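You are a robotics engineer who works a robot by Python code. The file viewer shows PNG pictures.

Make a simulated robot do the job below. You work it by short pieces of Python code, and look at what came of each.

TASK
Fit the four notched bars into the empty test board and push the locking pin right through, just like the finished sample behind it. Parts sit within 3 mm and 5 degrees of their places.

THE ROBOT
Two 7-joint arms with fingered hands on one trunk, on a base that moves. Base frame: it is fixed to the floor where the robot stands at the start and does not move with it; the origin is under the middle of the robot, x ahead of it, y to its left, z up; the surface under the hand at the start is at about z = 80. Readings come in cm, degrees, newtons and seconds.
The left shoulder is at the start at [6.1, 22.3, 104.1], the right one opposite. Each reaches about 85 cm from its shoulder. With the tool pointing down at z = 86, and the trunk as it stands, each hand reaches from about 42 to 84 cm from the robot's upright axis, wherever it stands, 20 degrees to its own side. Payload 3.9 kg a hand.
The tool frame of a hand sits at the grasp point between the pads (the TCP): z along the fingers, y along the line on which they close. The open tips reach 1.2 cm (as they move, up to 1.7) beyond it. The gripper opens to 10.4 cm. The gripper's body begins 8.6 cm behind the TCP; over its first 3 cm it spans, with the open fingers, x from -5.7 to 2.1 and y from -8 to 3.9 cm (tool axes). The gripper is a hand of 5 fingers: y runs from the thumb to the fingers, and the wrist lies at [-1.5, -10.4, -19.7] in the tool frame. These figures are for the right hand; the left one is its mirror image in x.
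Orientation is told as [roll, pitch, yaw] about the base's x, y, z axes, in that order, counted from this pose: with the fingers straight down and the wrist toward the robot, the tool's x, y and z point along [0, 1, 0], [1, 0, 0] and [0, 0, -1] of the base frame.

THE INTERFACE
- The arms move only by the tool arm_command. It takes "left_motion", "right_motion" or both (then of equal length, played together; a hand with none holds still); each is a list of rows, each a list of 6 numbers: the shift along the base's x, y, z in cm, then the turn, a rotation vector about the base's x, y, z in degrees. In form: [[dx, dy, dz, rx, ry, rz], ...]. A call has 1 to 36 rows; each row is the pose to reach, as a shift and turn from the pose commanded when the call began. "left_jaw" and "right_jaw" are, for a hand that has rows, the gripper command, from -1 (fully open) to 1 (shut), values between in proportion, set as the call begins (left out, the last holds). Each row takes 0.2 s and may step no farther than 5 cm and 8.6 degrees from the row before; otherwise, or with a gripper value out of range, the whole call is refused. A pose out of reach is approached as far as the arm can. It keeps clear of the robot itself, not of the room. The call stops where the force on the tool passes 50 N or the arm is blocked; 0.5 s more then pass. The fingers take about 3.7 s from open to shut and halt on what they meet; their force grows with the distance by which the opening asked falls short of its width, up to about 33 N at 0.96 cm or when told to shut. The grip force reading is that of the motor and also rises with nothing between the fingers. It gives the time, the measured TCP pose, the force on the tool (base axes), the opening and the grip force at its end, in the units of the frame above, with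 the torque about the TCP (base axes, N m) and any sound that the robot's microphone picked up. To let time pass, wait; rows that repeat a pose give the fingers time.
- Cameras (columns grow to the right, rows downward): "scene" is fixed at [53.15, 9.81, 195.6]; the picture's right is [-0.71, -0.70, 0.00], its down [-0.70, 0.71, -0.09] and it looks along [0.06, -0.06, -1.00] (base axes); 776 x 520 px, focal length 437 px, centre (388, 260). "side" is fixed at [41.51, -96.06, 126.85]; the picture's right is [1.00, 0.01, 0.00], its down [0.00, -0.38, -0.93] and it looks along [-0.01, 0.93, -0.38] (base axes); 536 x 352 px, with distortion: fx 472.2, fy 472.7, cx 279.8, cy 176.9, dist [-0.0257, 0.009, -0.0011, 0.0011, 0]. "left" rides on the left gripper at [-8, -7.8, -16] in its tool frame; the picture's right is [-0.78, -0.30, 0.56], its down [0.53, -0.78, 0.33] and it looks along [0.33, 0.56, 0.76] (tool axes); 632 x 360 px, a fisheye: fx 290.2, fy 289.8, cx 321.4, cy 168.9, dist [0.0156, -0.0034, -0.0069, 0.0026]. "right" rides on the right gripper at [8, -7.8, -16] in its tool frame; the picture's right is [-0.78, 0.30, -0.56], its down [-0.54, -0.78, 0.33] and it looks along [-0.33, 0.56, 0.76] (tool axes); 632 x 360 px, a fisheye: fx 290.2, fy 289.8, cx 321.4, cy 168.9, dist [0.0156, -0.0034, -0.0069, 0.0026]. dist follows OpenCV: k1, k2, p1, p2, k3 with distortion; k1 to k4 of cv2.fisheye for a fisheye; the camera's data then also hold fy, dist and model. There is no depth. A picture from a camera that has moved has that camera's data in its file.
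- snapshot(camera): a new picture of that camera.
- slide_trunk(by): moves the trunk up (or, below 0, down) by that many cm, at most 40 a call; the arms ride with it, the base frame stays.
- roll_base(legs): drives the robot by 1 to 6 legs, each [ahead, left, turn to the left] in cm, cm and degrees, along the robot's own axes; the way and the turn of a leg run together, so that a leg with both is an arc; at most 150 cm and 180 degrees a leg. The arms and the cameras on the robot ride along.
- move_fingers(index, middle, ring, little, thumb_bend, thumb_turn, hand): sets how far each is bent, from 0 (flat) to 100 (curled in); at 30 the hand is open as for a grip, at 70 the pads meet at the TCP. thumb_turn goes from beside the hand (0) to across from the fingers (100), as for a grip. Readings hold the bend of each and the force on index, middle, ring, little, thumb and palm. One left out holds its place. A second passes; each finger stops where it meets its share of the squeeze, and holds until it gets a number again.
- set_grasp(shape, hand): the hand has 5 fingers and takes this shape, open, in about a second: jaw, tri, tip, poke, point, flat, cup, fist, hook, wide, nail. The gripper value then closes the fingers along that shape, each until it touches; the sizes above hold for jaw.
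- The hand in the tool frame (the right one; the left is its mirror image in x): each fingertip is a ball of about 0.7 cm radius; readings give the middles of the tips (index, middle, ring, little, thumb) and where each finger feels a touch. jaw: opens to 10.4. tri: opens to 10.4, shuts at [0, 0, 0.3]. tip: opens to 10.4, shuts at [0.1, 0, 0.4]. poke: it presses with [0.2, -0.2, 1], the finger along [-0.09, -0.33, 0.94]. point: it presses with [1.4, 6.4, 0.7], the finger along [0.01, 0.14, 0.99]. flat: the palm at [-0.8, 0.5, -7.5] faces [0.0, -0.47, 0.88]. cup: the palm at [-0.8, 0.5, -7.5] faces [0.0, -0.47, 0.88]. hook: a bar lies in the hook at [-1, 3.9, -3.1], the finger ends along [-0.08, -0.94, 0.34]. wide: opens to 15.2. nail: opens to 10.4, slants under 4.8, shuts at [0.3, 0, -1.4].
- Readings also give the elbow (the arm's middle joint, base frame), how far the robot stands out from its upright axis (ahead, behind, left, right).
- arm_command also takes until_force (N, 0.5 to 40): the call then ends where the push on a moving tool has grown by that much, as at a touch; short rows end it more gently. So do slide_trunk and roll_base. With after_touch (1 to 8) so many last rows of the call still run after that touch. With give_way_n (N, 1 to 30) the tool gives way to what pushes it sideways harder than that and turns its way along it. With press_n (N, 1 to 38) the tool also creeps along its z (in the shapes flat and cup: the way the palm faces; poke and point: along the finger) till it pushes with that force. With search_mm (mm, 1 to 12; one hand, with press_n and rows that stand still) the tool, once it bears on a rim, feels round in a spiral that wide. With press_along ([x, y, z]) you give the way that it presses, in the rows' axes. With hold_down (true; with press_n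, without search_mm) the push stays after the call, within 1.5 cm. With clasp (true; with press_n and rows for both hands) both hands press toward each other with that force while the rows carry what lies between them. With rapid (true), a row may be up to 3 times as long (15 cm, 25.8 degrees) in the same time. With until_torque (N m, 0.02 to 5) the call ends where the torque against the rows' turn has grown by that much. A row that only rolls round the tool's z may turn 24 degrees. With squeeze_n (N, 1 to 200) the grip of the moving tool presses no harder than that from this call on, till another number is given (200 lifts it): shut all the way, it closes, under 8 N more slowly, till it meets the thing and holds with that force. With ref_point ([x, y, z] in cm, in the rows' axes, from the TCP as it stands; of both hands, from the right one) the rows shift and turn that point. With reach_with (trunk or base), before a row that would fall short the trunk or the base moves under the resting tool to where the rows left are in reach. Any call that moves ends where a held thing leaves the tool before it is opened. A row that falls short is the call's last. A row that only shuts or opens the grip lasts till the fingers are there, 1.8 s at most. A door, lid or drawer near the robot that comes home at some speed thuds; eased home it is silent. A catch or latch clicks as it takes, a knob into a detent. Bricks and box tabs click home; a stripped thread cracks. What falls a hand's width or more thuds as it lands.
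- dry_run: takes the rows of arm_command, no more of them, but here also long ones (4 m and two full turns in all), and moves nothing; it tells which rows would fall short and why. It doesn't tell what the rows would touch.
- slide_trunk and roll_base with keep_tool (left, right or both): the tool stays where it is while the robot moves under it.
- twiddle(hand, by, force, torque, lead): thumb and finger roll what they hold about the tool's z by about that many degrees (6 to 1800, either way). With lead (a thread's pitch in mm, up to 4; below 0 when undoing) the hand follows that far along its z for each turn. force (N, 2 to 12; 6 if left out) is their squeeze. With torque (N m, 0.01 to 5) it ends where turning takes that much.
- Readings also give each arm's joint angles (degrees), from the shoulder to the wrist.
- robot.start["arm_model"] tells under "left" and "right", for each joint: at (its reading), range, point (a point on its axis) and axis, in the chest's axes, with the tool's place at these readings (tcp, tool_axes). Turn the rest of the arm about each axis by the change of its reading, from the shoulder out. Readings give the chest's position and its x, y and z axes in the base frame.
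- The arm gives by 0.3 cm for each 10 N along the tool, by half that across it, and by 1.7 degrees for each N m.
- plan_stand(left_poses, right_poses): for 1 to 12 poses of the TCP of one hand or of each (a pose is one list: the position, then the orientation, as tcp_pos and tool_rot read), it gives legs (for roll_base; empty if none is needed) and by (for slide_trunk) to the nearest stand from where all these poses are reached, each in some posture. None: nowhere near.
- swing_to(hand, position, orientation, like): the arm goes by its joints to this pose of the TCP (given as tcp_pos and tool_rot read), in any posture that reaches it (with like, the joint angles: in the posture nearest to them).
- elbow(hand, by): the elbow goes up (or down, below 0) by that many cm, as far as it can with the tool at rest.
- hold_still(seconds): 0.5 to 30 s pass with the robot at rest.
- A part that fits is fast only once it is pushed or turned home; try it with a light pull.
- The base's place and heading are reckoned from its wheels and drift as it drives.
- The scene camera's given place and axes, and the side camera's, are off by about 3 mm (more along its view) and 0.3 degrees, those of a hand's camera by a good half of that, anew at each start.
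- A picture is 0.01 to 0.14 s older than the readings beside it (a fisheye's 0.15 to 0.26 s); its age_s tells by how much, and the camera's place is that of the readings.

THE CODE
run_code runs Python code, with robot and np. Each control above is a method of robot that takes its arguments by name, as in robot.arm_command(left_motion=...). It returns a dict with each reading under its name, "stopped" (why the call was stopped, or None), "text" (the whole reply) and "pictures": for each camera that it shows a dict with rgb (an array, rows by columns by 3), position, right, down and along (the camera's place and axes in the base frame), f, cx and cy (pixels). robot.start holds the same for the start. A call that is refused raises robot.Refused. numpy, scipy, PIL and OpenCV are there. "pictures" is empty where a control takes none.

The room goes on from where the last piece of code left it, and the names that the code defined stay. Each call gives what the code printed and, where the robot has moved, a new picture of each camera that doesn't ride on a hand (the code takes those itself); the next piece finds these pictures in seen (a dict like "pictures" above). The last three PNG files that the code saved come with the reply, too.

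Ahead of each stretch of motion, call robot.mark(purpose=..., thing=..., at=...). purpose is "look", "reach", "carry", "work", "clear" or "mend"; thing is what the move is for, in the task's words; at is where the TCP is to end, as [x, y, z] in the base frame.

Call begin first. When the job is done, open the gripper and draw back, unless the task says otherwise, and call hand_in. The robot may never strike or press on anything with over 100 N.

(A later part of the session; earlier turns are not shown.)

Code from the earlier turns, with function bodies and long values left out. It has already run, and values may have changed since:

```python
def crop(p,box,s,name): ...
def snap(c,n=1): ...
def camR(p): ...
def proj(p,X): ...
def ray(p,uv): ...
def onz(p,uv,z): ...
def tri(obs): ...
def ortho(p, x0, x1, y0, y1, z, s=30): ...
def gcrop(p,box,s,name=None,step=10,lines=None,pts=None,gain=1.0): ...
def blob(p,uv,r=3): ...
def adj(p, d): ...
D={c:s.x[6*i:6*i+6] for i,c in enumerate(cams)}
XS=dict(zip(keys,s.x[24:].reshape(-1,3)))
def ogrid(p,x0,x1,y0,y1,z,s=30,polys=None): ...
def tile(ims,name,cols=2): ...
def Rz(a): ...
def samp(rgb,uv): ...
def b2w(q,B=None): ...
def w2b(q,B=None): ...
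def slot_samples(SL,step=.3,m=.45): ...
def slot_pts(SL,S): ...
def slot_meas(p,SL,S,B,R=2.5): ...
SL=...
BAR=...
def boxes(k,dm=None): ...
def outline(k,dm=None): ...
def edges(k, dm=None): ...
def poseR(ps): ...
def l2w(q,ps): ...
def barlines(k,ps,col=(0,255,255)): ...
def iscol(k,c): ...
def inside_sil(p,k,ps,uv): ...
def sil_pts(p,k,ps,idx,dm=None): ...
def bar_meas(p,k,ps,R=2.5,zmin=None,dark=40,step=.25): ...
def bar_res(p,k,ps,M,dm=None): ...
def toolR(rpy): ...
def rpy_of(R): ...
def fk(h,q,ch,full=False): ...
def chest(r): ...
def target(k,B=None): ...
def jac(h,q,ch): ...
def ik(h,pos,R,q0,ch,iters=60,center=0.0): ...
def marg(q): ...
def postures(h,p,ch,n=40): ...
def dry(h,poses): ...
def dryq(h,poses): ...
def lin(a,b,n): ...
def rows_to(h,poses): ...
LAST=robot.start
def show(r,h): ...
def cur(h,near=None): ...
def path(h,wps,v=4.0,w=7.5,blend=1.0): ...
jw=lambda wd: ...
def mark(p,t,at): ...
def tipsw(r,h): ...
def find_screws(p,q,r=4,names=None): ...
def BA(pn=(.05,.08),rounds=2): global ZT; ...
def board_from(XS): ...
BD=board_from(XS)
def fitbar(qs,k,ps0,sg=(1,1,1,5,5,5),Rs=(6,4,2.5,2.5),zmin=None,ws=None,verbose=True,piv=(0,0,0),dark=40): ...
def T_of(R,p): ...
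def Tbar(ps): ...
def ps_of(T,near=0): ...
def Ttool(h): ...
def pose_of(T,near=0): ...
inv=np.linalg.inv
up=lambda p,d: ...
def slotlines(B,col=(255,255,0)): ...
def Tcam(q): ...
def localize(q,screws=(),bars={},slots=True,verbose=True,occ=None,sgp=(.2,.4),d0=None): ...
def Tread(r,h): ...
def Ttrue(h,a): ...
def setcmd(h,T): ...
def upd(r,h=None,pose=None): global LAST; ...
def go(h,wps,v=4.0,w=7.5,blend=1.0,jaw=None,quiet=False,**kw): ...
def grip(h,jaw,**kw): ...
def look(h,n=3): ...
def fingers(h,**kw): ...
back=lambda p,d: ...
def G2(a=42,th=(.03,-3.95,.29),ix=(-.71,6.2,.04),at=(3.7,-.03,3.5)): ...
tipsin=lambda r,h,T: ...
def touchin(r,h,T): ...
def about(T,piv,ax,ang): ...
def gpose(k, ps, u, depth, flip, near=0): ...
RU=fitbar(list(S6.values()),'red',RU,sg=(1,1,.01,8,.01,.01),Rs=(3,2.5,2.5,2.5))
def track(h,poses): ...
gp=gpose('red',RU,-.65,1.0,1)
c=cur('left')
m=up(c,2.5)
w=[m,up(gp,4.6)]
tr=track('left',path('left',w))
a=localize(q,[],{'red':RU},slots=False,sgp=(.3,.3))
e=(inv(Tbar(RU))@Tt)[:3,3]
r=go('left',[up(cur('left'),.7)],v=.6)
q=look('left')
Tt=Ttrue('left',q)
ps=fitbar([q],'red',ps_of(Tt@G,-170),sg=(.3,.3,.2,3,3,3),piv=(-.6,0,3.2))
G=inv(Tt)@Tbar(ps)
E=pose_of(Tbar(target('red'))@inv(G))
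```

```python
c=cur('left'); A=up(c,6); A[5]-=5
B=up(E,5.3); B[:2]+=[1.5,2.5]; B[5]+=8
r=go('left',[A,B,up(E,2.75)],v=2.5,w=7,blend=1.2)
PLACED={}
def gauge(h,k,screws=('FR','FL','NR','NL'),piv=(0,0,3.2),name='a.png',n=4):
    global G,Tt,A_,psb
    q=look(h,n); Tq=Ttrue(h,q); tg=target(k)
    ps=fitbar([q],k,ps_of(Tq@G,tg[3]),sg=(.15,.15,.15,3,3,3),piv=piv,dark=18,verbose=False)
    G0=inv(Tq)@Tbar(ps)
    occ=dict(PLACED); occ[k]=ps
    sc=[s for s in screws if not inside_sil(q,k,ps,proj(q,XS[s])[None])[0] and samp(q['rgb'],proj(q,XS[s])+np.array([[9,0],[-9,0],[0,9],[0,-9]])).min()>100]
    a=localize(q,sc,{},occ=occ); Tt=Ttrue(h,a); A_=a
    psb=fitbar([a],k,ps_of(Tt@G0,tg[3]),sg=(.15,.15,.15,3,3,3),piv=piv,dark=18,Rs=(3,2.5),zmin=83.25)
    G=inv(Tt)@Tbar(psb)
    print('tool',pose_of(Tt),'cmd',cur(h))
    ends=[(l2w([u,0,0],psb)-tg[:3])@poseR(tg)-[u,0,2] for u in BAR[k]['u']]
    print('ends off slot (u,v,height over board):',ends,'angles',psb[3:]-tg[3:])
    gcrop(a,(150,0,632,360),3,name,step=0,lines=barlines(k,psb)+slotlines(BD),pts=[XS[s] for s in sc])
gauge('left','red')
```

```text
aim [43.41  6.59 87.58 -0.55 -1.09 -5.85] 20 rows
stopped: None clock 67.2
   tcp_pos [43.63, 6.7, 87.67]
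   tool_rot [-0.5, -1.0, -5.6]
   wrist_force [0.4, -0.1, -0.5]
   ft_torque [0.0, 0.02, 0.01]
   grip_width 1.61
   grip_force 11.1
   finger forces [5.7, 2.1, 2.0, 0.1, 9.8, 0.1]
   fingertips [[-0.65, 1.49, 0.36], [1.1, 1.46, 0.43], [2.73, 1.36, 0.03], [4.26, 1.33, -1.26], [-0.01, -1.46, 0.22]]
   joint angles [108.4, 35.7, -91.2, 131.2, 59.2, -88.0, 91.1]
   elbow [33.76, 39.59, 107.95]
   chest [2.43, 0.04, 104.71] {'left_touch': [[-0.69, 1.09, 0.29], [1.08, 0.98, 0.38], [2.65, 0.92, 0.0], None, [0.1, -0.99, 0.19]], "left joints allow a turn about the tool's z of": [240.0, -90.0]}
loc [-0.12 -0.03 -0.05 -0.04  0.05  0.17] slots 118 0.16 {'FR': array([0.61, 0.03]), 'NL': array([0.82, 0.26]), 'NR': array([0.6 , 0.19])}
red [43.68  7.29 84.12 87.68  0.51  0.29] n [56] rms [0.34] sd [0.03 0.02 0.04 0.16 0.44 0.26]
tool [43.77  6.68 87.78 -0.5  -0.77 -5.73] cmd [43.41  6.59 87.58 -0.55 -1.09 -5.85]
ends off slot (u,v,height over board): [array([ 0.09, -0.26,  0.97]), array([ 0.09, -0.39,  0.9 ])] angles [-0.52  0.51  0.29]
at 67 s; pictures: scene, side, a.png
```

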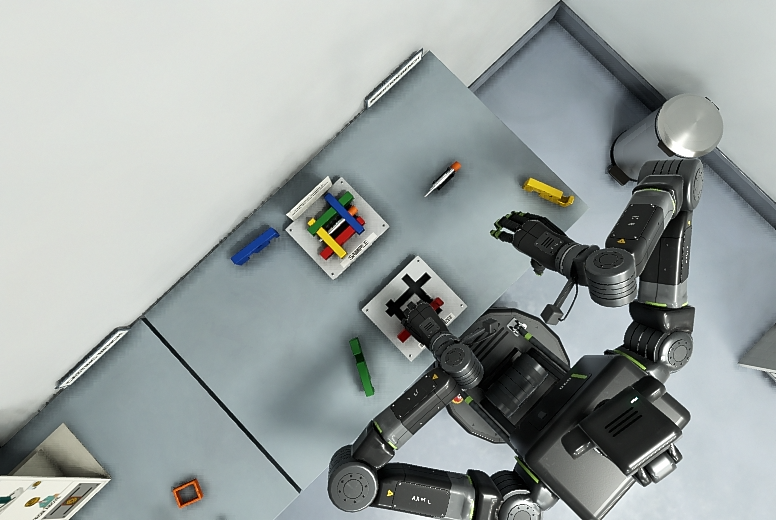

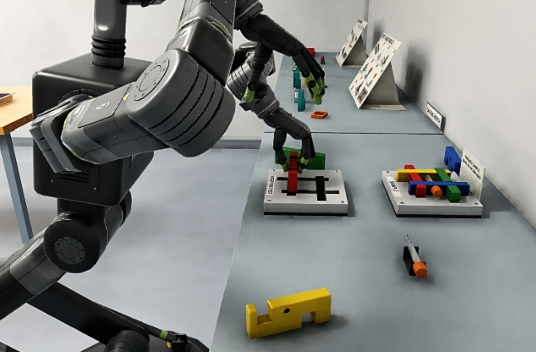

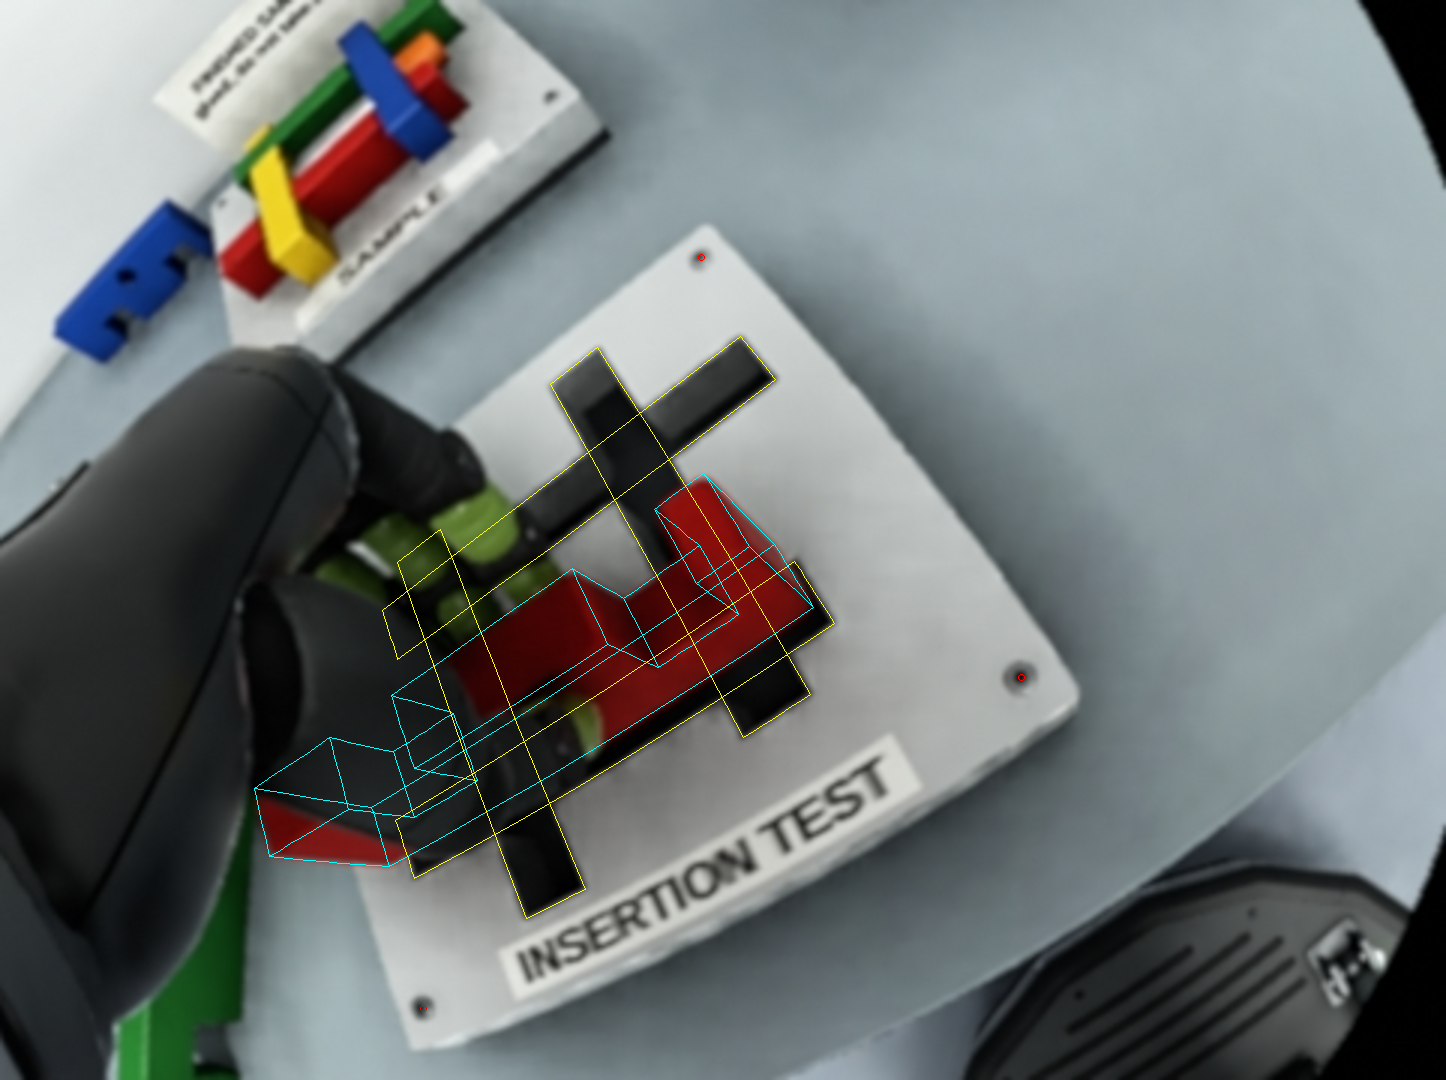

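```python
def aim(h,k,height):
    setcmd(h,Tt); tg=target(k)+[0,0,2+height,0,0,0]
    return pose_of(Tbar(tg)@inv(G),cur(h)[5])
def xcheck(k):
    S6=[adj(snap(c,4),D[c]) for c in('scene','side')]; tg=target(k)
    ps=fitbar(S6,k,psb,sg=(.3,.3,.05,.3,.3,.3),Rs=(2.5,2.5),dark=18,zmin=83.25); print('fixed cameras: off',(ps[:3]-tg[:3])@poseR(tg)-[0,0,2])
xcheck('red')
r=go('left',[aim('left','red',.25)],v=.5,w=1,quiet=True)
gauge('left','red'); xcheck('red')
```

```text
red [43.62  7.33 84.17 87.9   0.86  0.05] n [76, 106] rms [0.28 0.51] sd [0.02 0.03 0.06 0.14 0.31 0.36]
fixed cameras: off [ 0.13 -0.26  0.99]
loc [-0.26 -0.23 -0.26 -0.33  0.17 -0.06] slots 88 0.18 {'FR': array([ 0.49, -0.02]), 'NL': array([0.4 , 0.29]), 'NR': array([0.51, 0.28])}
red [43.05  7.02 83.9  86.23  2.79  2.64] n [52] rms [0.54] sd [0.03 0.03 0.05 0.18 0.42 0.33]
tool [43.51  6.64 87.25 -0.53 -1.31 -5.59] cmd [43.42  6.58 87.1  -0.18 -1.26 -5.21]
ends off slot (u,v,height over board): [array([-0.18,  0.52,  1.  ]), array([-0.21,  0.03,  0.36])] angles [-1.96  2.79  2.64]
red [43.35  7.07 83.87 88.26  1.    2.59] n [71, 88] rms [0.25 0.48] sd [0.02 0.03 0.05 0.15 0.43 0.27]
fixed cameras: off [-0.14  0.01  0.69]
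at 68 s; pictures: scene, side, a.png
```

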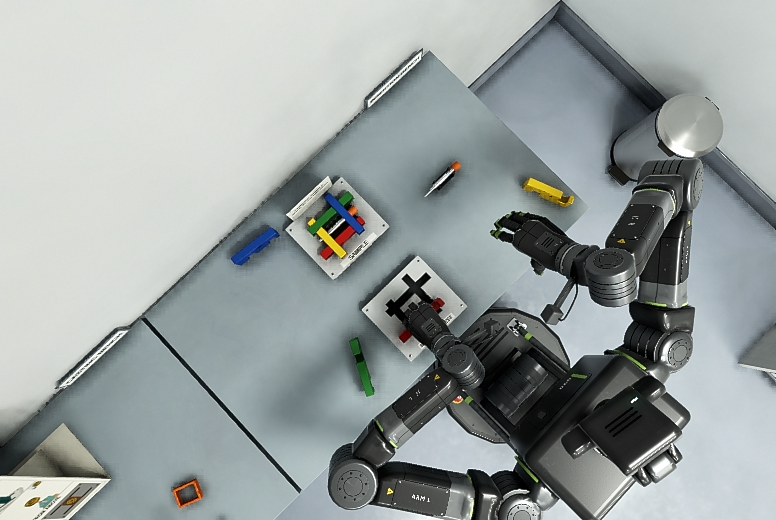

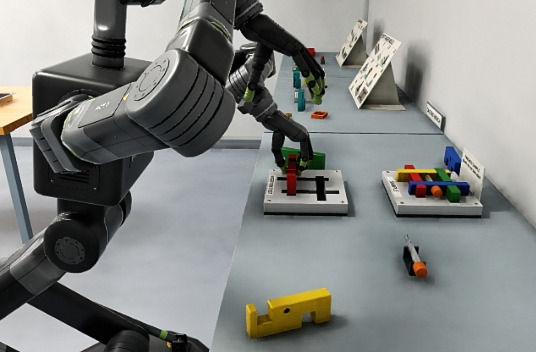

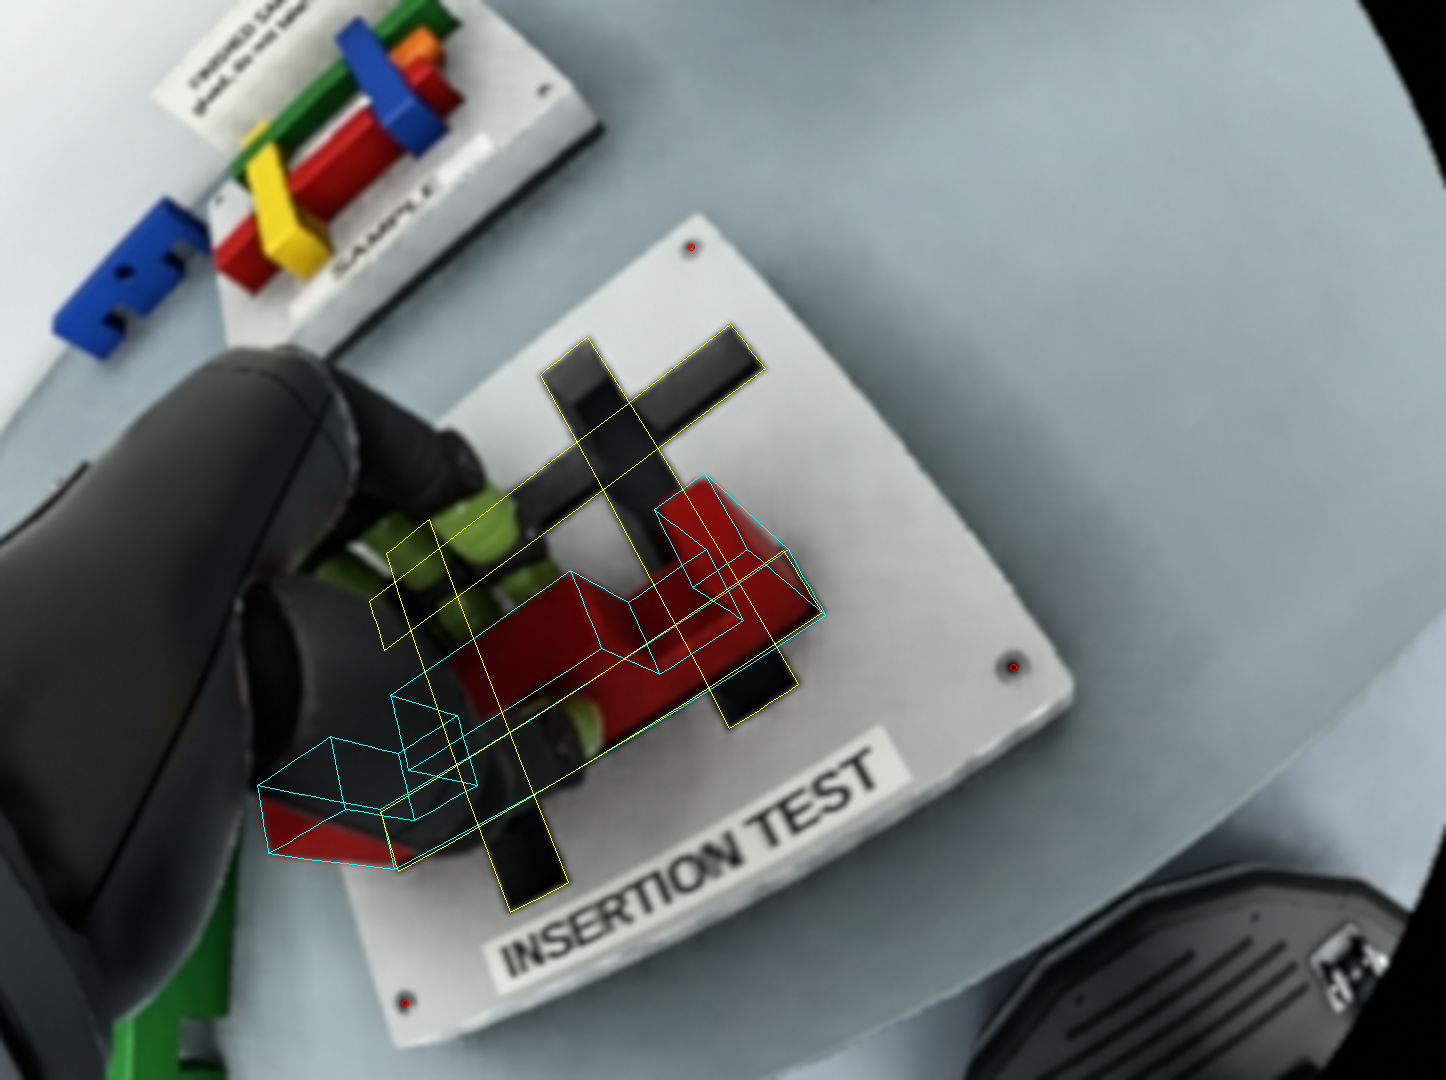

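```python
_bar_meas=bar_meas
def in_slot(p,uv,m=.03):
    b=w2b(onz(p,uv,BD['c'][2]).reshape(-1,3)); o=np.zeros(len(b),bool)
    for x0,x1,y0,y1 in SL.values(): o|=(b[:,0]>x0-m)&(b[:,0]<x1+m)&(b[:,1]>y0-m)&(b[:,1]<y1+m)
    return o
def bar_meas(p,k,ps,R=2.5,zmin=None,dark=40,step=.25):
    idx,uv,n=_bar_meas(p,k,ps,R,zmin,dark,step)
    if len(idx)==0: return idx,uv,n
    u0=proj(p,sil_pts(p,k,ps,idx)[0]); s=np.array([in_slot(p,u0+e*n) for e in(-.5,1,R,R+1.5)])
    ok=s.all(0)|~s.any(0)
    return idx[ok],uv[ok],n[ok]
def gauge(h,k,screws=('FR','FL','NR','NL'),piv=(0,0,3.2),name='a.png',n=4,sg=(.08,.08,.08,1,1,1)):
    global G,Tt,A_,psb
    q=look(h,n); Tq=Ttrue(h,q); tg=target(k); ps=ps_of(Tq@G,tg[3])
    occ=dict(PLACED); occ[k]=ps
    sc=[s for s in screws if not any(inside_sil(q,kk,pp,proj(q,XS[s])[None])[0] for kk,pp in occ.items()) and samp(q['rgb'],proj(q,XS[s])+np.array([[9,0],[-9,0],[0,9],[0,-9]])).min()>100]
    a=localize(q,sc,{},occ=occ); Tt=Ttrue(h,a); A_=a
    S6=[adj(snap(c,4),D[c]) for c in('scene','side')]
    def rep(t,ps): print(t,'ends off slot (u,v,height):',[(l2w([u,0,0],ps)-tg[:3])@poseR(tg)-[u,0,2] for u in BAR[k]['u']],'angles',ps[3:]-tg[3:])
    ps=ps_of(Tt@G,tg[3]); rep('as before in hand',ps)
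    psb=fitbar([a]+S6,k,ps,sg=sg,piv=piv,dark=18,Rs=(4,3,2.5),zmin=83.25)
    G=inv(Tt)@Tbar(psb); rep('new fit',psb)
    print('tool',pose_of(Tt),'cmd',cur(h))
    gcrop(a,(150,0,632,360) if h=='left' else (0,0,482,360),3,name,step=0,lines=barlines(k,psb)+slotlines(BD),pts=[XS[s] for s in sc])
G=inv(T_of(toolR([-.5,-.77,-5.73]),[43.77,6.68,87.78]))@Tbar(np.array([43.68,7.29,84.12,87.68,.51,.29]))
gauge('left','red')
```

```text
loc [-0.26 -0.23 -0.26 -0.33  0.17 -0.06] slots 88 0.19 {'FR': array([ 0.49, -0.02]), 'NL': array([0.41, 0.29]), 'NR': array([0.5 , 0.28])}
as before in hand ends off slot (u,v,height): [array([ 0.04, -0.05,  0.45]), array([ 0.04, -0.15,  0.36])] angles [-0.39 -0.03  0.36]
red [43.4   7.19 83.64 87.57 -0.03  0.76] n [48, 39, 51] rms [0.22 0.21 0.5 ] sd [0.02 0.02 0.03 0.11 0.36 0.22]
new fit ends off slot (u,v,height): [array([-0.01,  0.03,  0.54]), array([-0.02, -0.12,  0.35])] angles [-0.63 -0.03  0.76]
tool [43.51  6.64 87.25 -0.54 -1.31 -5.6 ] cmd [43.42  6.58 87.1  -0.18 -1.26 -5.21]
at 68 s; pictures: a.png
```

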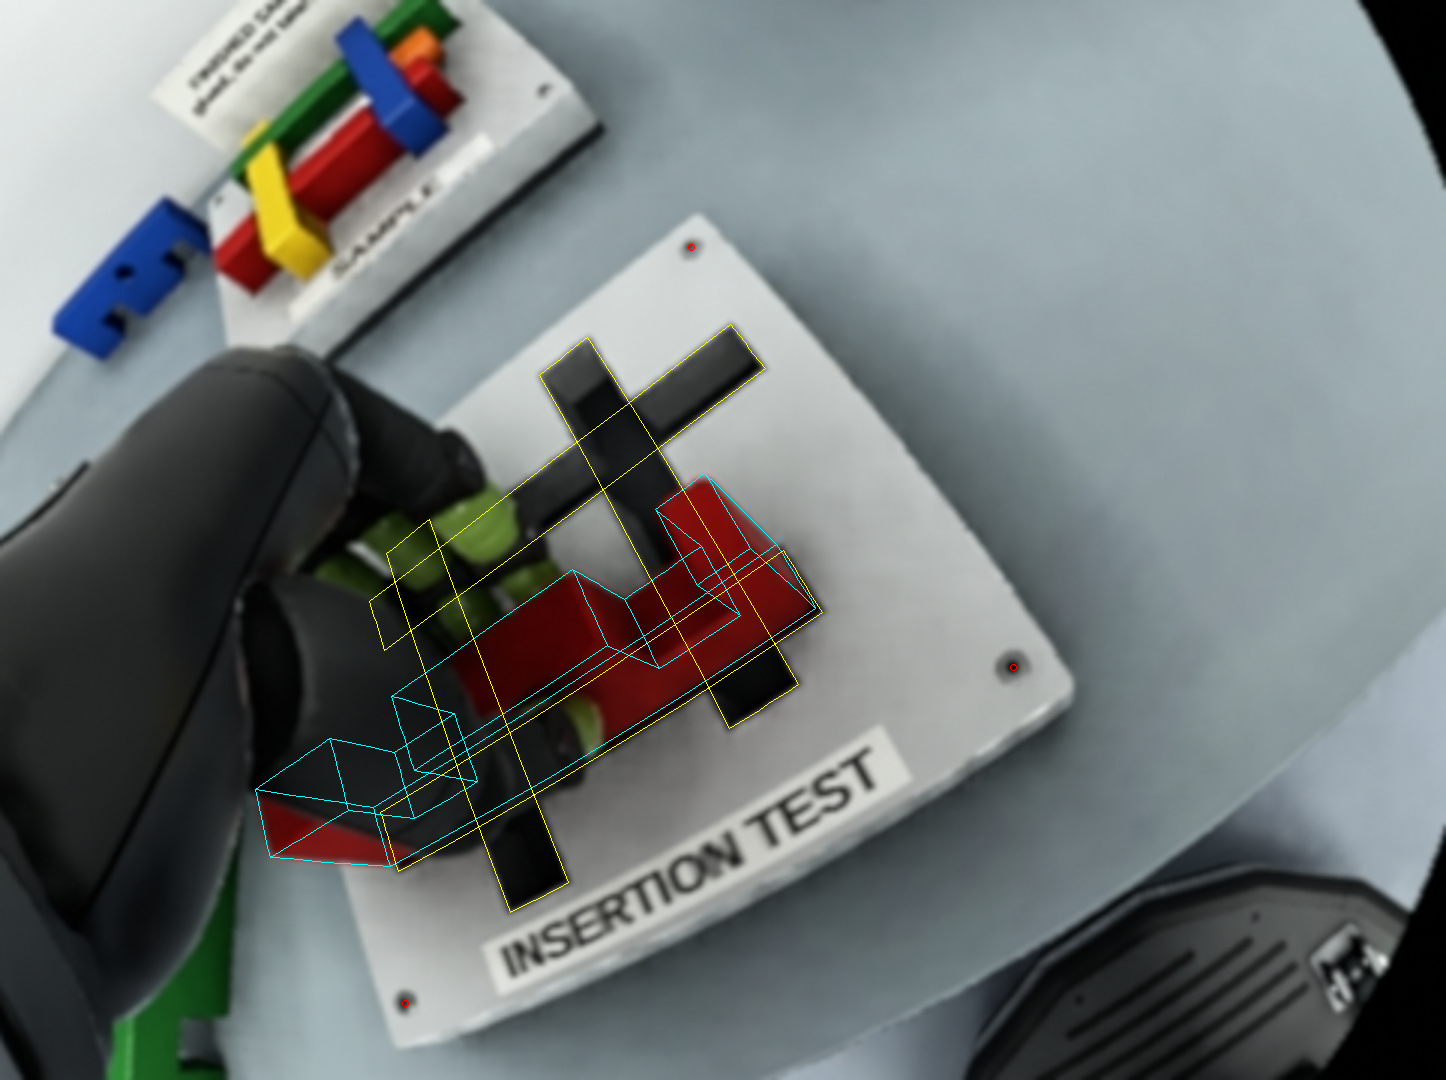

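```python
p1=aim('left','red',.15); p2=up(p1,-2.2)
r=go('left',[p1,p2],v=.3,w=1,blend=0,until_force=4)
gauge('left','red')
```

```text
aim [43.49  6.61 84.73  0.22 -1.24 -4.99] 11 rows
stopped: stopped in row 7 (left hand): the force on the tool changed by as much as was asked; the commanded pose now lies on the row's line, as far along as the tool got clock 70.1
   tcp_pos [43.26, 6.43, 86.06]
   tool_rot [0.6, -1.3, -5.0]
   wrist_force [1.1, -0.9, 1.9]
   ft_torque [0.04, -0.01, -0.02]
   grip_width 1.62
   grip_force 11.9
   finger forces [5.5, 3.1, 1.9, 0.0, 9.7, 0.0]
   fingertips [[-0.65, 1.49, 0.36], [0.97, 1.47, 0.33], [2.73, 1.36, 0.03], [4.26, 1.33, -1.26], [-0.05, -1.41, 0.31]]
   joint angles [106.7, 34.0, -92.9, 132.0, 55.9, -89.8, 93.7]
   elbow [34.31, 38.86, 107.12]
   chest [2.43, 0.01, 104.71] {'left_touch': [[-0.78, 1.04, 0.44], [1.03, 0.9, 0.26], [2.74, 0.77, -0.07], None, [0.01, -1.07, 0.3]], "left joints allow a turn about the tool's z of": [250.0, -120.0], 'stopped in row 7 (left hand)': "the force on the tool changed by as much as was asked; the commanded pose now lies on the row's line, as far along as the tool got"}
loc [-0.27 -0.12 -0.1  -0.2   0.22 -0.05] slots 87 0.26 {'FR': array([0.79, 0.07]), 'NL': array([0.75, 0.11]), 'NR': array([0.71, 0.17])}
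as before in hand ends off slot (u,v,height): [array([-0.1 ,  0.14, -0.65]), array([-0.1 ,  0.13, -0.58])] angles [-0.03 -0.04 -0.29]
red [43.35  7.29 82.59 88.2  -2.21 -3.94] n [47, 40, 51] rms [0.17 0.14 0.65] sd [0.03 0.02 0.03 0.11 0.42 0.23]
new fit ends off slot (u,v,height): [array([ 0.09,  0.01, -1.02]), array([ 0.06,  0.01, -0.05])] angles [-0.   -2.21 -3.94]
tool [43.34  6.49 86.16  0.52 -1.26 -5.02] cmd [43.26  6.43 86.06  0.6  -1.3  -5.  ]
at 70 s; pictures: scene, side, a.png
```

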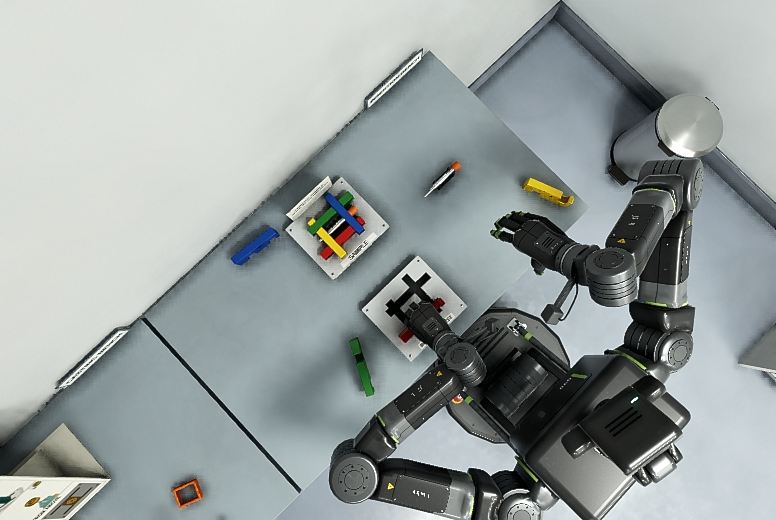

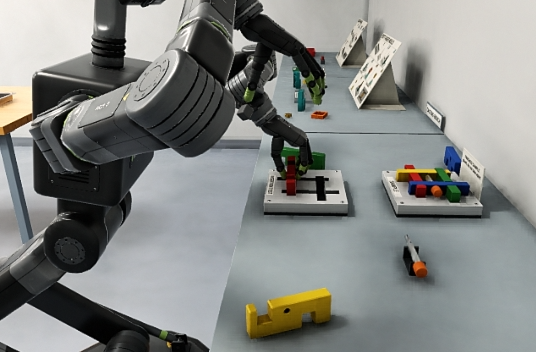

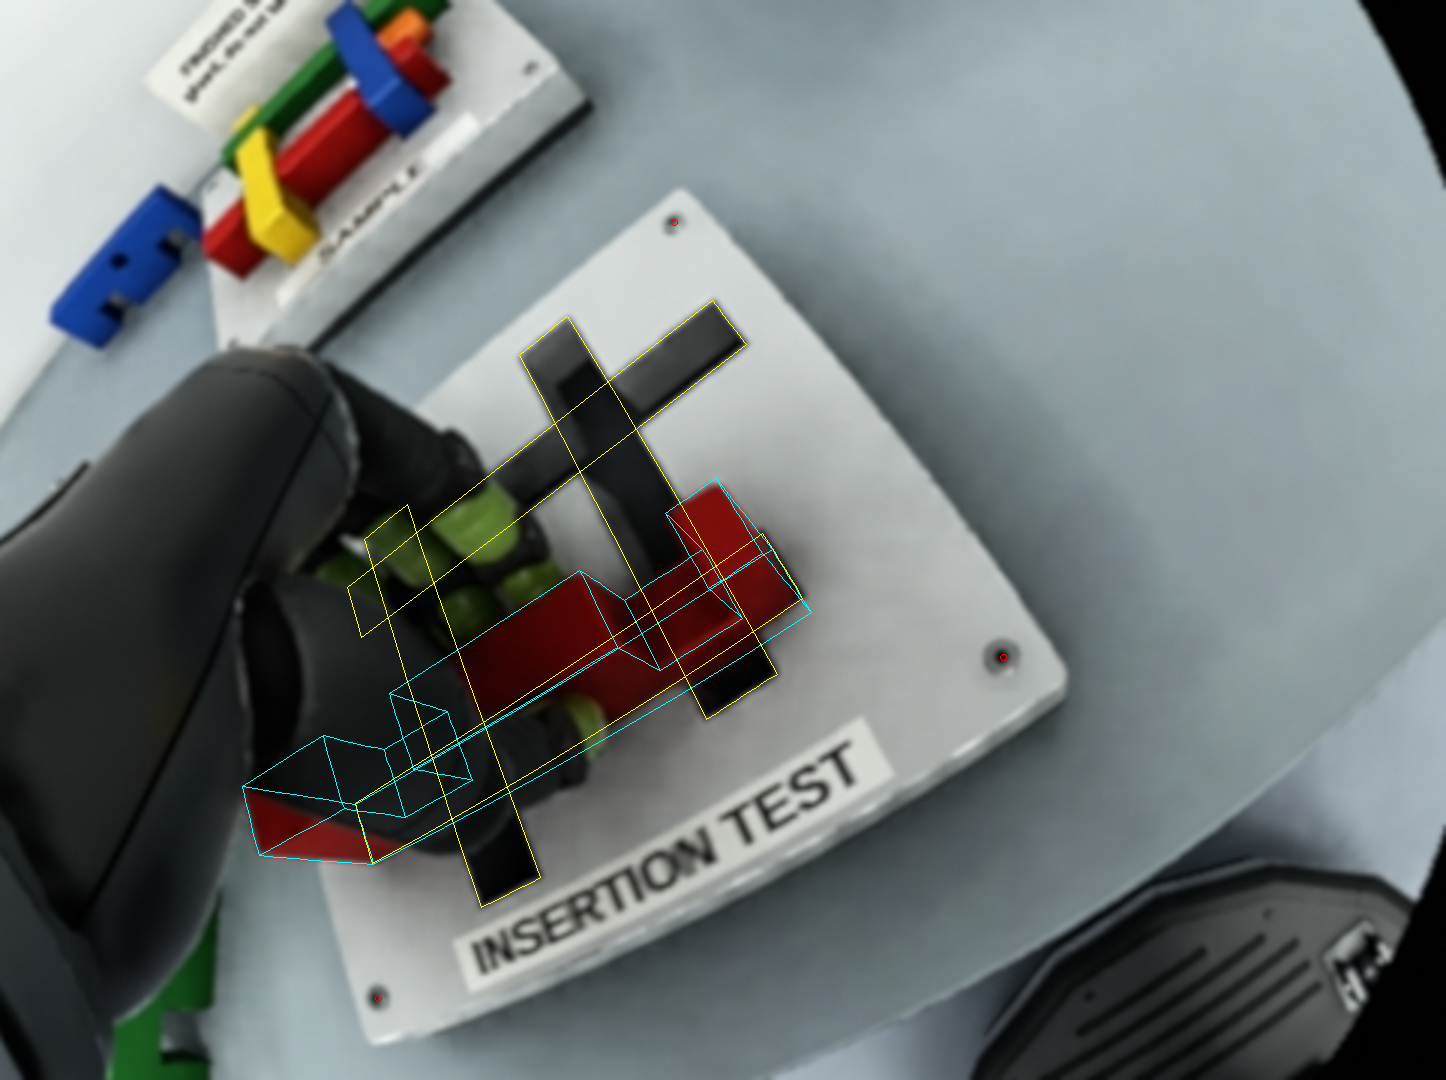

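```python
p1=aim('left','red',-.3); print(p1)
r=go('left',[p1,up(p1,-.5)],v=.3,w=1.6,blend=0,until_force=4)
gauge('left','red')
```

```text
[43.5   6.66 86.5  -3.54  0.72 -4.93]
aim [43.5   6.66 86.   -3.54  0.72 -4.93] 7 rows
stopped: stopped in row 7 (left hand): the force on the tool changed by as much as was asked; the commanded pose now lies on the row's line, as far along as the tool got clock 72.3
   tcp_pos [43.22, 6.5, 85.94]
   tool_rot [-3.8, 0.6, -4.8]
   wrist_force [0.3, -3.6, 1.4]
   ft_torque [0.04, -0.03, 0.0]
   grip_width 1.69
   grip_force 11.6
   finger forces [6.2, 2.3, 1.4, 0.0, 9.8, 0.0]
   fingertips [[-0.65, 1.49, 0.36], [1.16, 1.45, 0.27], [2.73, 1.36, 0.03], [4.26, 1.33, -1.26], [-0.1, -1.48, 0.31]]
   joint angles [105.1, 37.5, -91.0, 131.6, 57.5, -85.6, 92.4]
   elbow [33.45, 40.78, 106.29]
   chest [2.42, -0.2, 104.65] {'left_touch': [[-0.49, 1.05, 0.27], [0.98, 1.0, 0.3], [2.66, 0.93, 0.04], None, [-0.05, -1.05, 0.19]], "left joints allow a turn about the tool's z of": [240.0, -90.0], 'stopped in row 7 (left hand)': "the force on the tool changed by as much as was asked; the commanded pose now lies on the row's line, as far along as the tool got"}
loc [-0.26 -0.2  -0.02 -0.09  0.44 -0.14] slots 86 0.19 {'FR': array([ 0.63, -0.01]), 'NL': array([0.48, 0.12]), 'NR': array([0.62, 0.24])}
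as before in hand ends off slot (u,v,height): [array([-0.08,  0.01, -0.59]), array([-0.08,  0.02, -0.72])] angles [0.05 0.12 0.54]
red [43.36  7.28 82.63 88.17  0.22 -3.13] n [39, 38, 45] rms [0.39 0.16 0.71] sd [0.03 0.02 0.03 0.12 0.4  0.3 ]
new fit ends off slot (u,v,height): [array([ 0.08,  0.01, -0.89]), array([ 0.06,  0.01, -0.12])] angles [-0.02  0.22 -3.13]
tool [43.49  6.61 86.16 -4.08  0.82 -4.89] cmd [43.22  6.5  85.94 -3.8   0.6  -4.8 ]
at 72 s; pictures: scene, side, a.png
```

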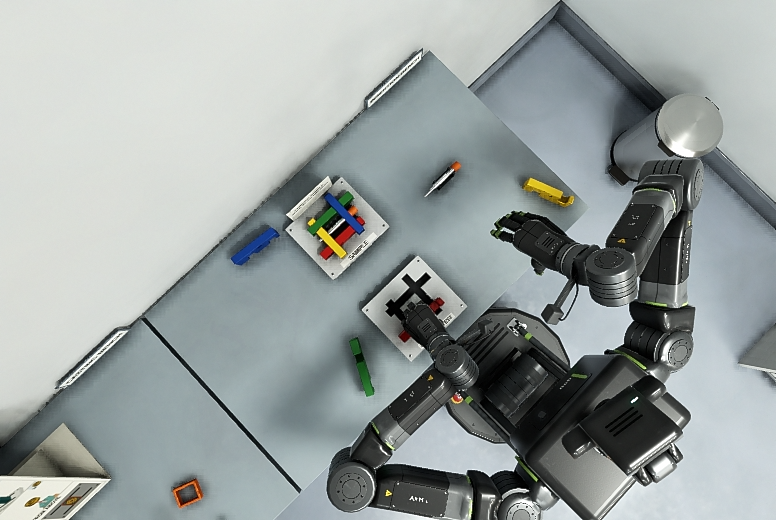

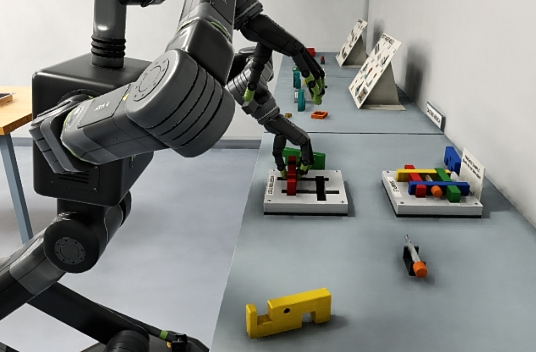

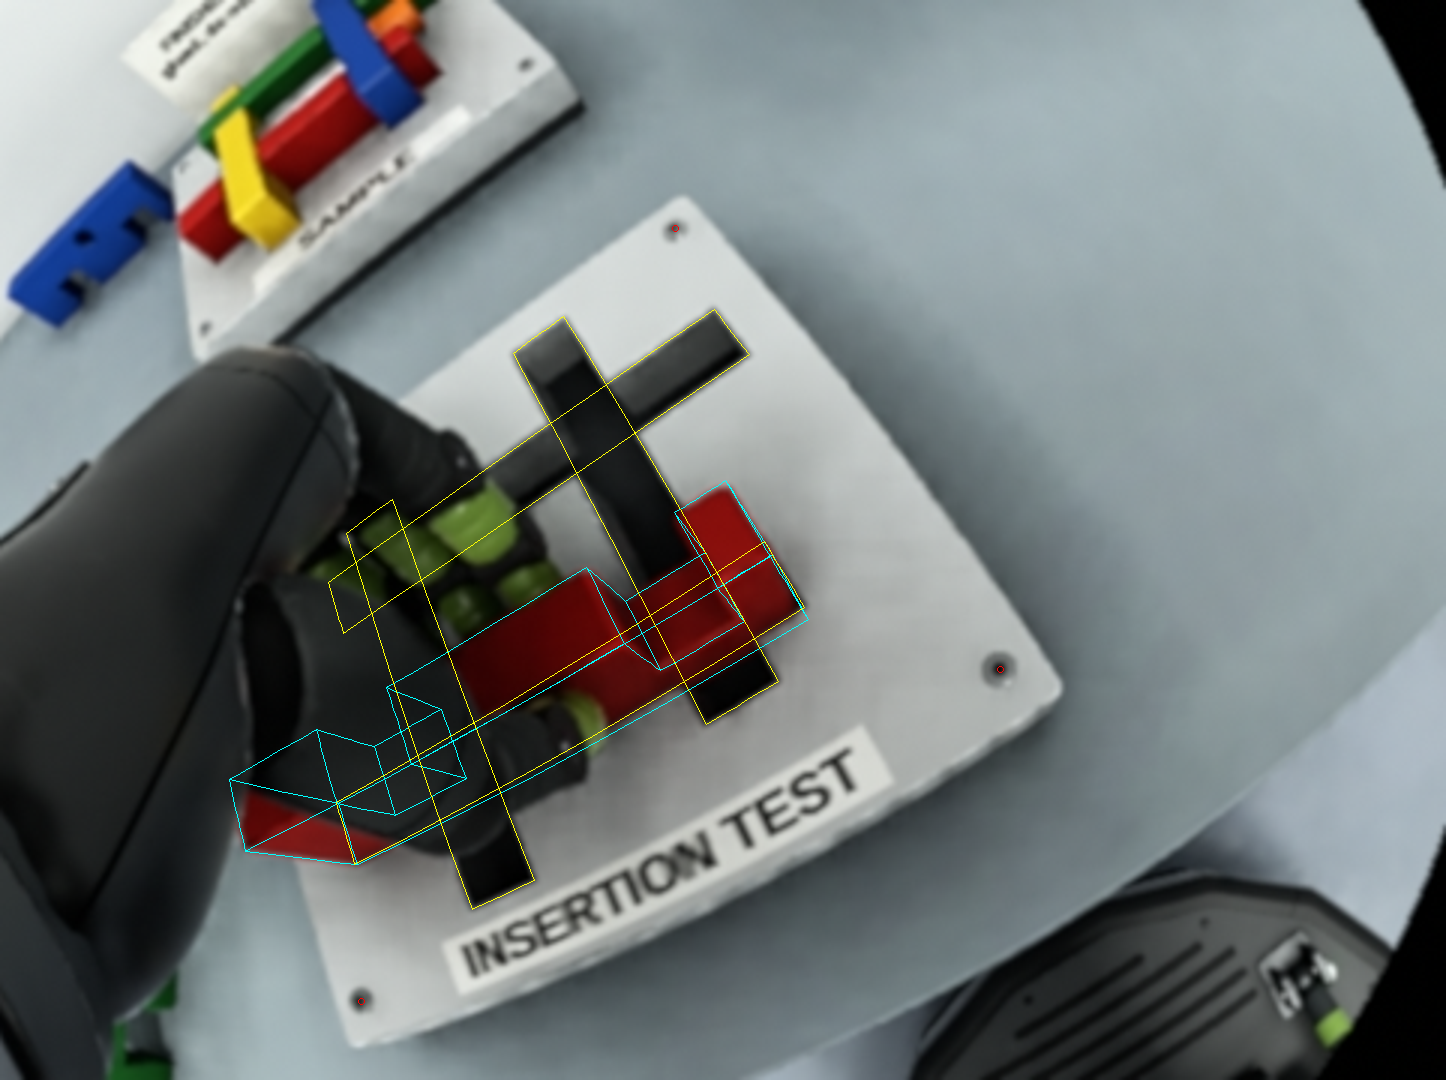

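```python
setcmd('left',Tt); c=cur('left')
p1=c+[0,-.25,.1,-.5,0,0]
r=go('left',[p1],v=.3,w=1.6,blend=0,quiet=True); print(r['left_wrist_force'],r['left_ft_torque'])
gauge('left','red')
```

```text
[-0.1, -2.0, 0.8] [0.03, 0.03, 0.02]
loc [-0.27 -0.05 -0.02 -0.09  0.52 -0.06] slots 88 0.2 {'FR': array([ 0.63, -0.09]), 'NL': array([0.5, 0.1]), 'NR': array([0.51, 0.32])}
as before in hand ends off slot (u,v,height): [array([ 0.06,  0.  , -0.86]), array([ 0.04,  0.02, -0.08])] angles [ 0.08  0.3  -3.18]
red [43.39  7.33 82.57 88.4   1.   -3.72] n [38, 34, 41] rms [0.3  0.16 0.72] sd [0.03 0.03 0.04 0.14 0.44 0.32]
new fit ends off slot (u,v,height): [array([ 0.13, -0.04, -1.01]), array([ 0.11,  0.01, -0.1 ])] angles [ 0.2   1.   -3.72]
tool [43.49  6.59 86.18 -4.03  0.89 -4.78] cmd [43.49  6.36 86.26 -4.58  0.82 -4.89]
at 73 s; pictures: scene, side, a.png
```

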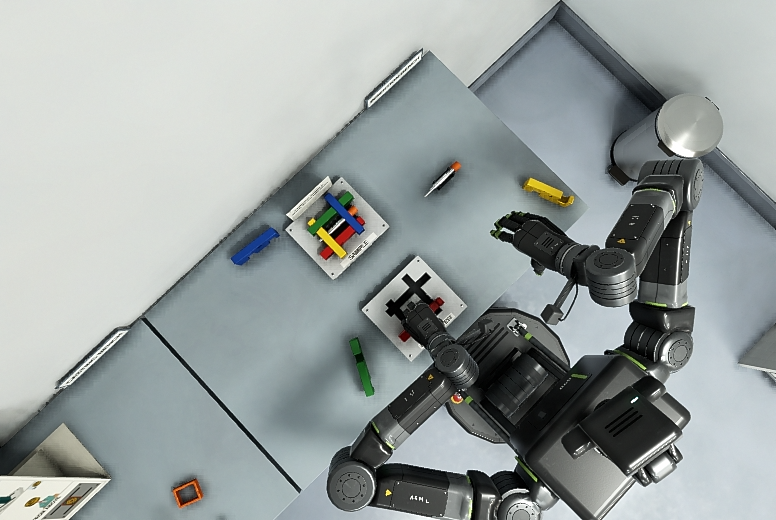

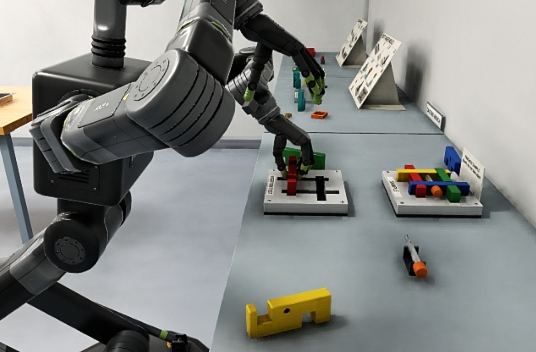

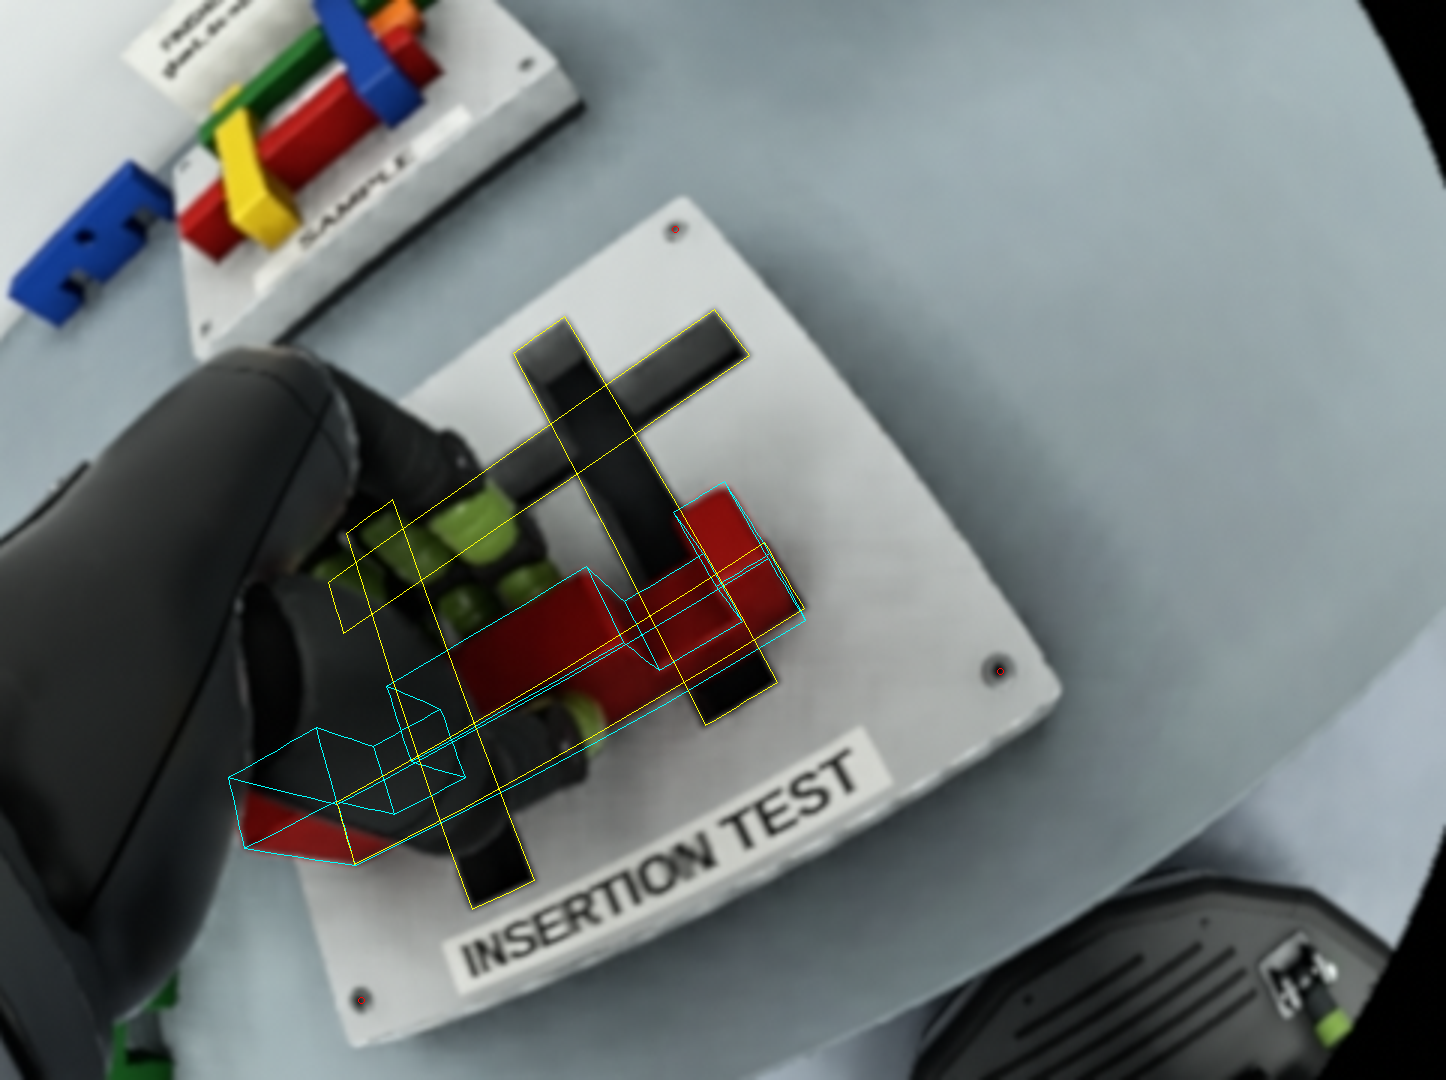

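```python
c=cur('left')
r=go('left',[c+[0,-.32,-.12,0,0,0]],v=.3,w=1.6,blend=0)
gauge('left','red')
```

```text
aim [43.49  6.04 86.14 -4.58  0.82 -4.89] 4 rows
stopped: None clock 74.1
   tcp_pos [43.3, 6.41, 85.94]
   tool_rot [-3.7, 0.7, -4.5]
   wrist_force [-0.8, 4.1, 0.1]
   ft_torque [0.02, 0.02, 0.0]
   grip_width 1.67
   grip_force 11.5
   finger forces [6.3, 2.2, 1.2, 0.1, 10.6, 0.0]
   fingertips [[-0.65, 1.49, 0.36], [1.16, 1.45, 0.27], [2.7, 1.49, 0.03], [4.26, 1.33, -1.26], [0.04, -1.57, 0.26]]
   joint angles [105.0, 36.6, -91.0, 131.1, 57.4, -86.1, 92.8]
   elbow [33.85, 39.97, 106.04]
   chest [2.41, -0.01, 104.79] {'left_touch': [[-0.66, 1.09, 0.43], [0.96, 0.95, 0.34], [2.72, 0.93, 0.02], None, [0.11, -0.97, 0.26]], "left joints allow a turn about the tool's z of": [240.0, -90.0]}
loc [-0.34 -0.07 -0.03 -0.07  0.33 -0.15] slots 87 0.21 {'FR': array([ 0.65, -0.14]), 'NL': array([0.26, 0.11]), 'NR': array([0.43, 0.44])}
as before in hand ends off slot (u,v,height): [array([ 0.01, -0.11, -1.15]), array([-0.03, -0.01, -0.2 ])] angles [ 0.4   0.93 -3.89]
red [43.43  7.17 82.41 88.16  1.17 -1.74] n [46, 28, 39] rms [0.32 0.19 0.59] sd [0.03 0.02 0.03 0.12 0.43 0.26]
new fit ends off slot (u,v,height): [array([-0.03, -0.06, -0.96]), array([-0.03, -0.07, -0.53])] angles [-0.04  1.17 -1.74]
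tool [43.54  6.45 86.06 -3.86  0.83 -4.58] cmd [43.49  6.04 86.14 -4.58  0.82 -4.89]
at 74 s; pictures: scene, side, a.png
```

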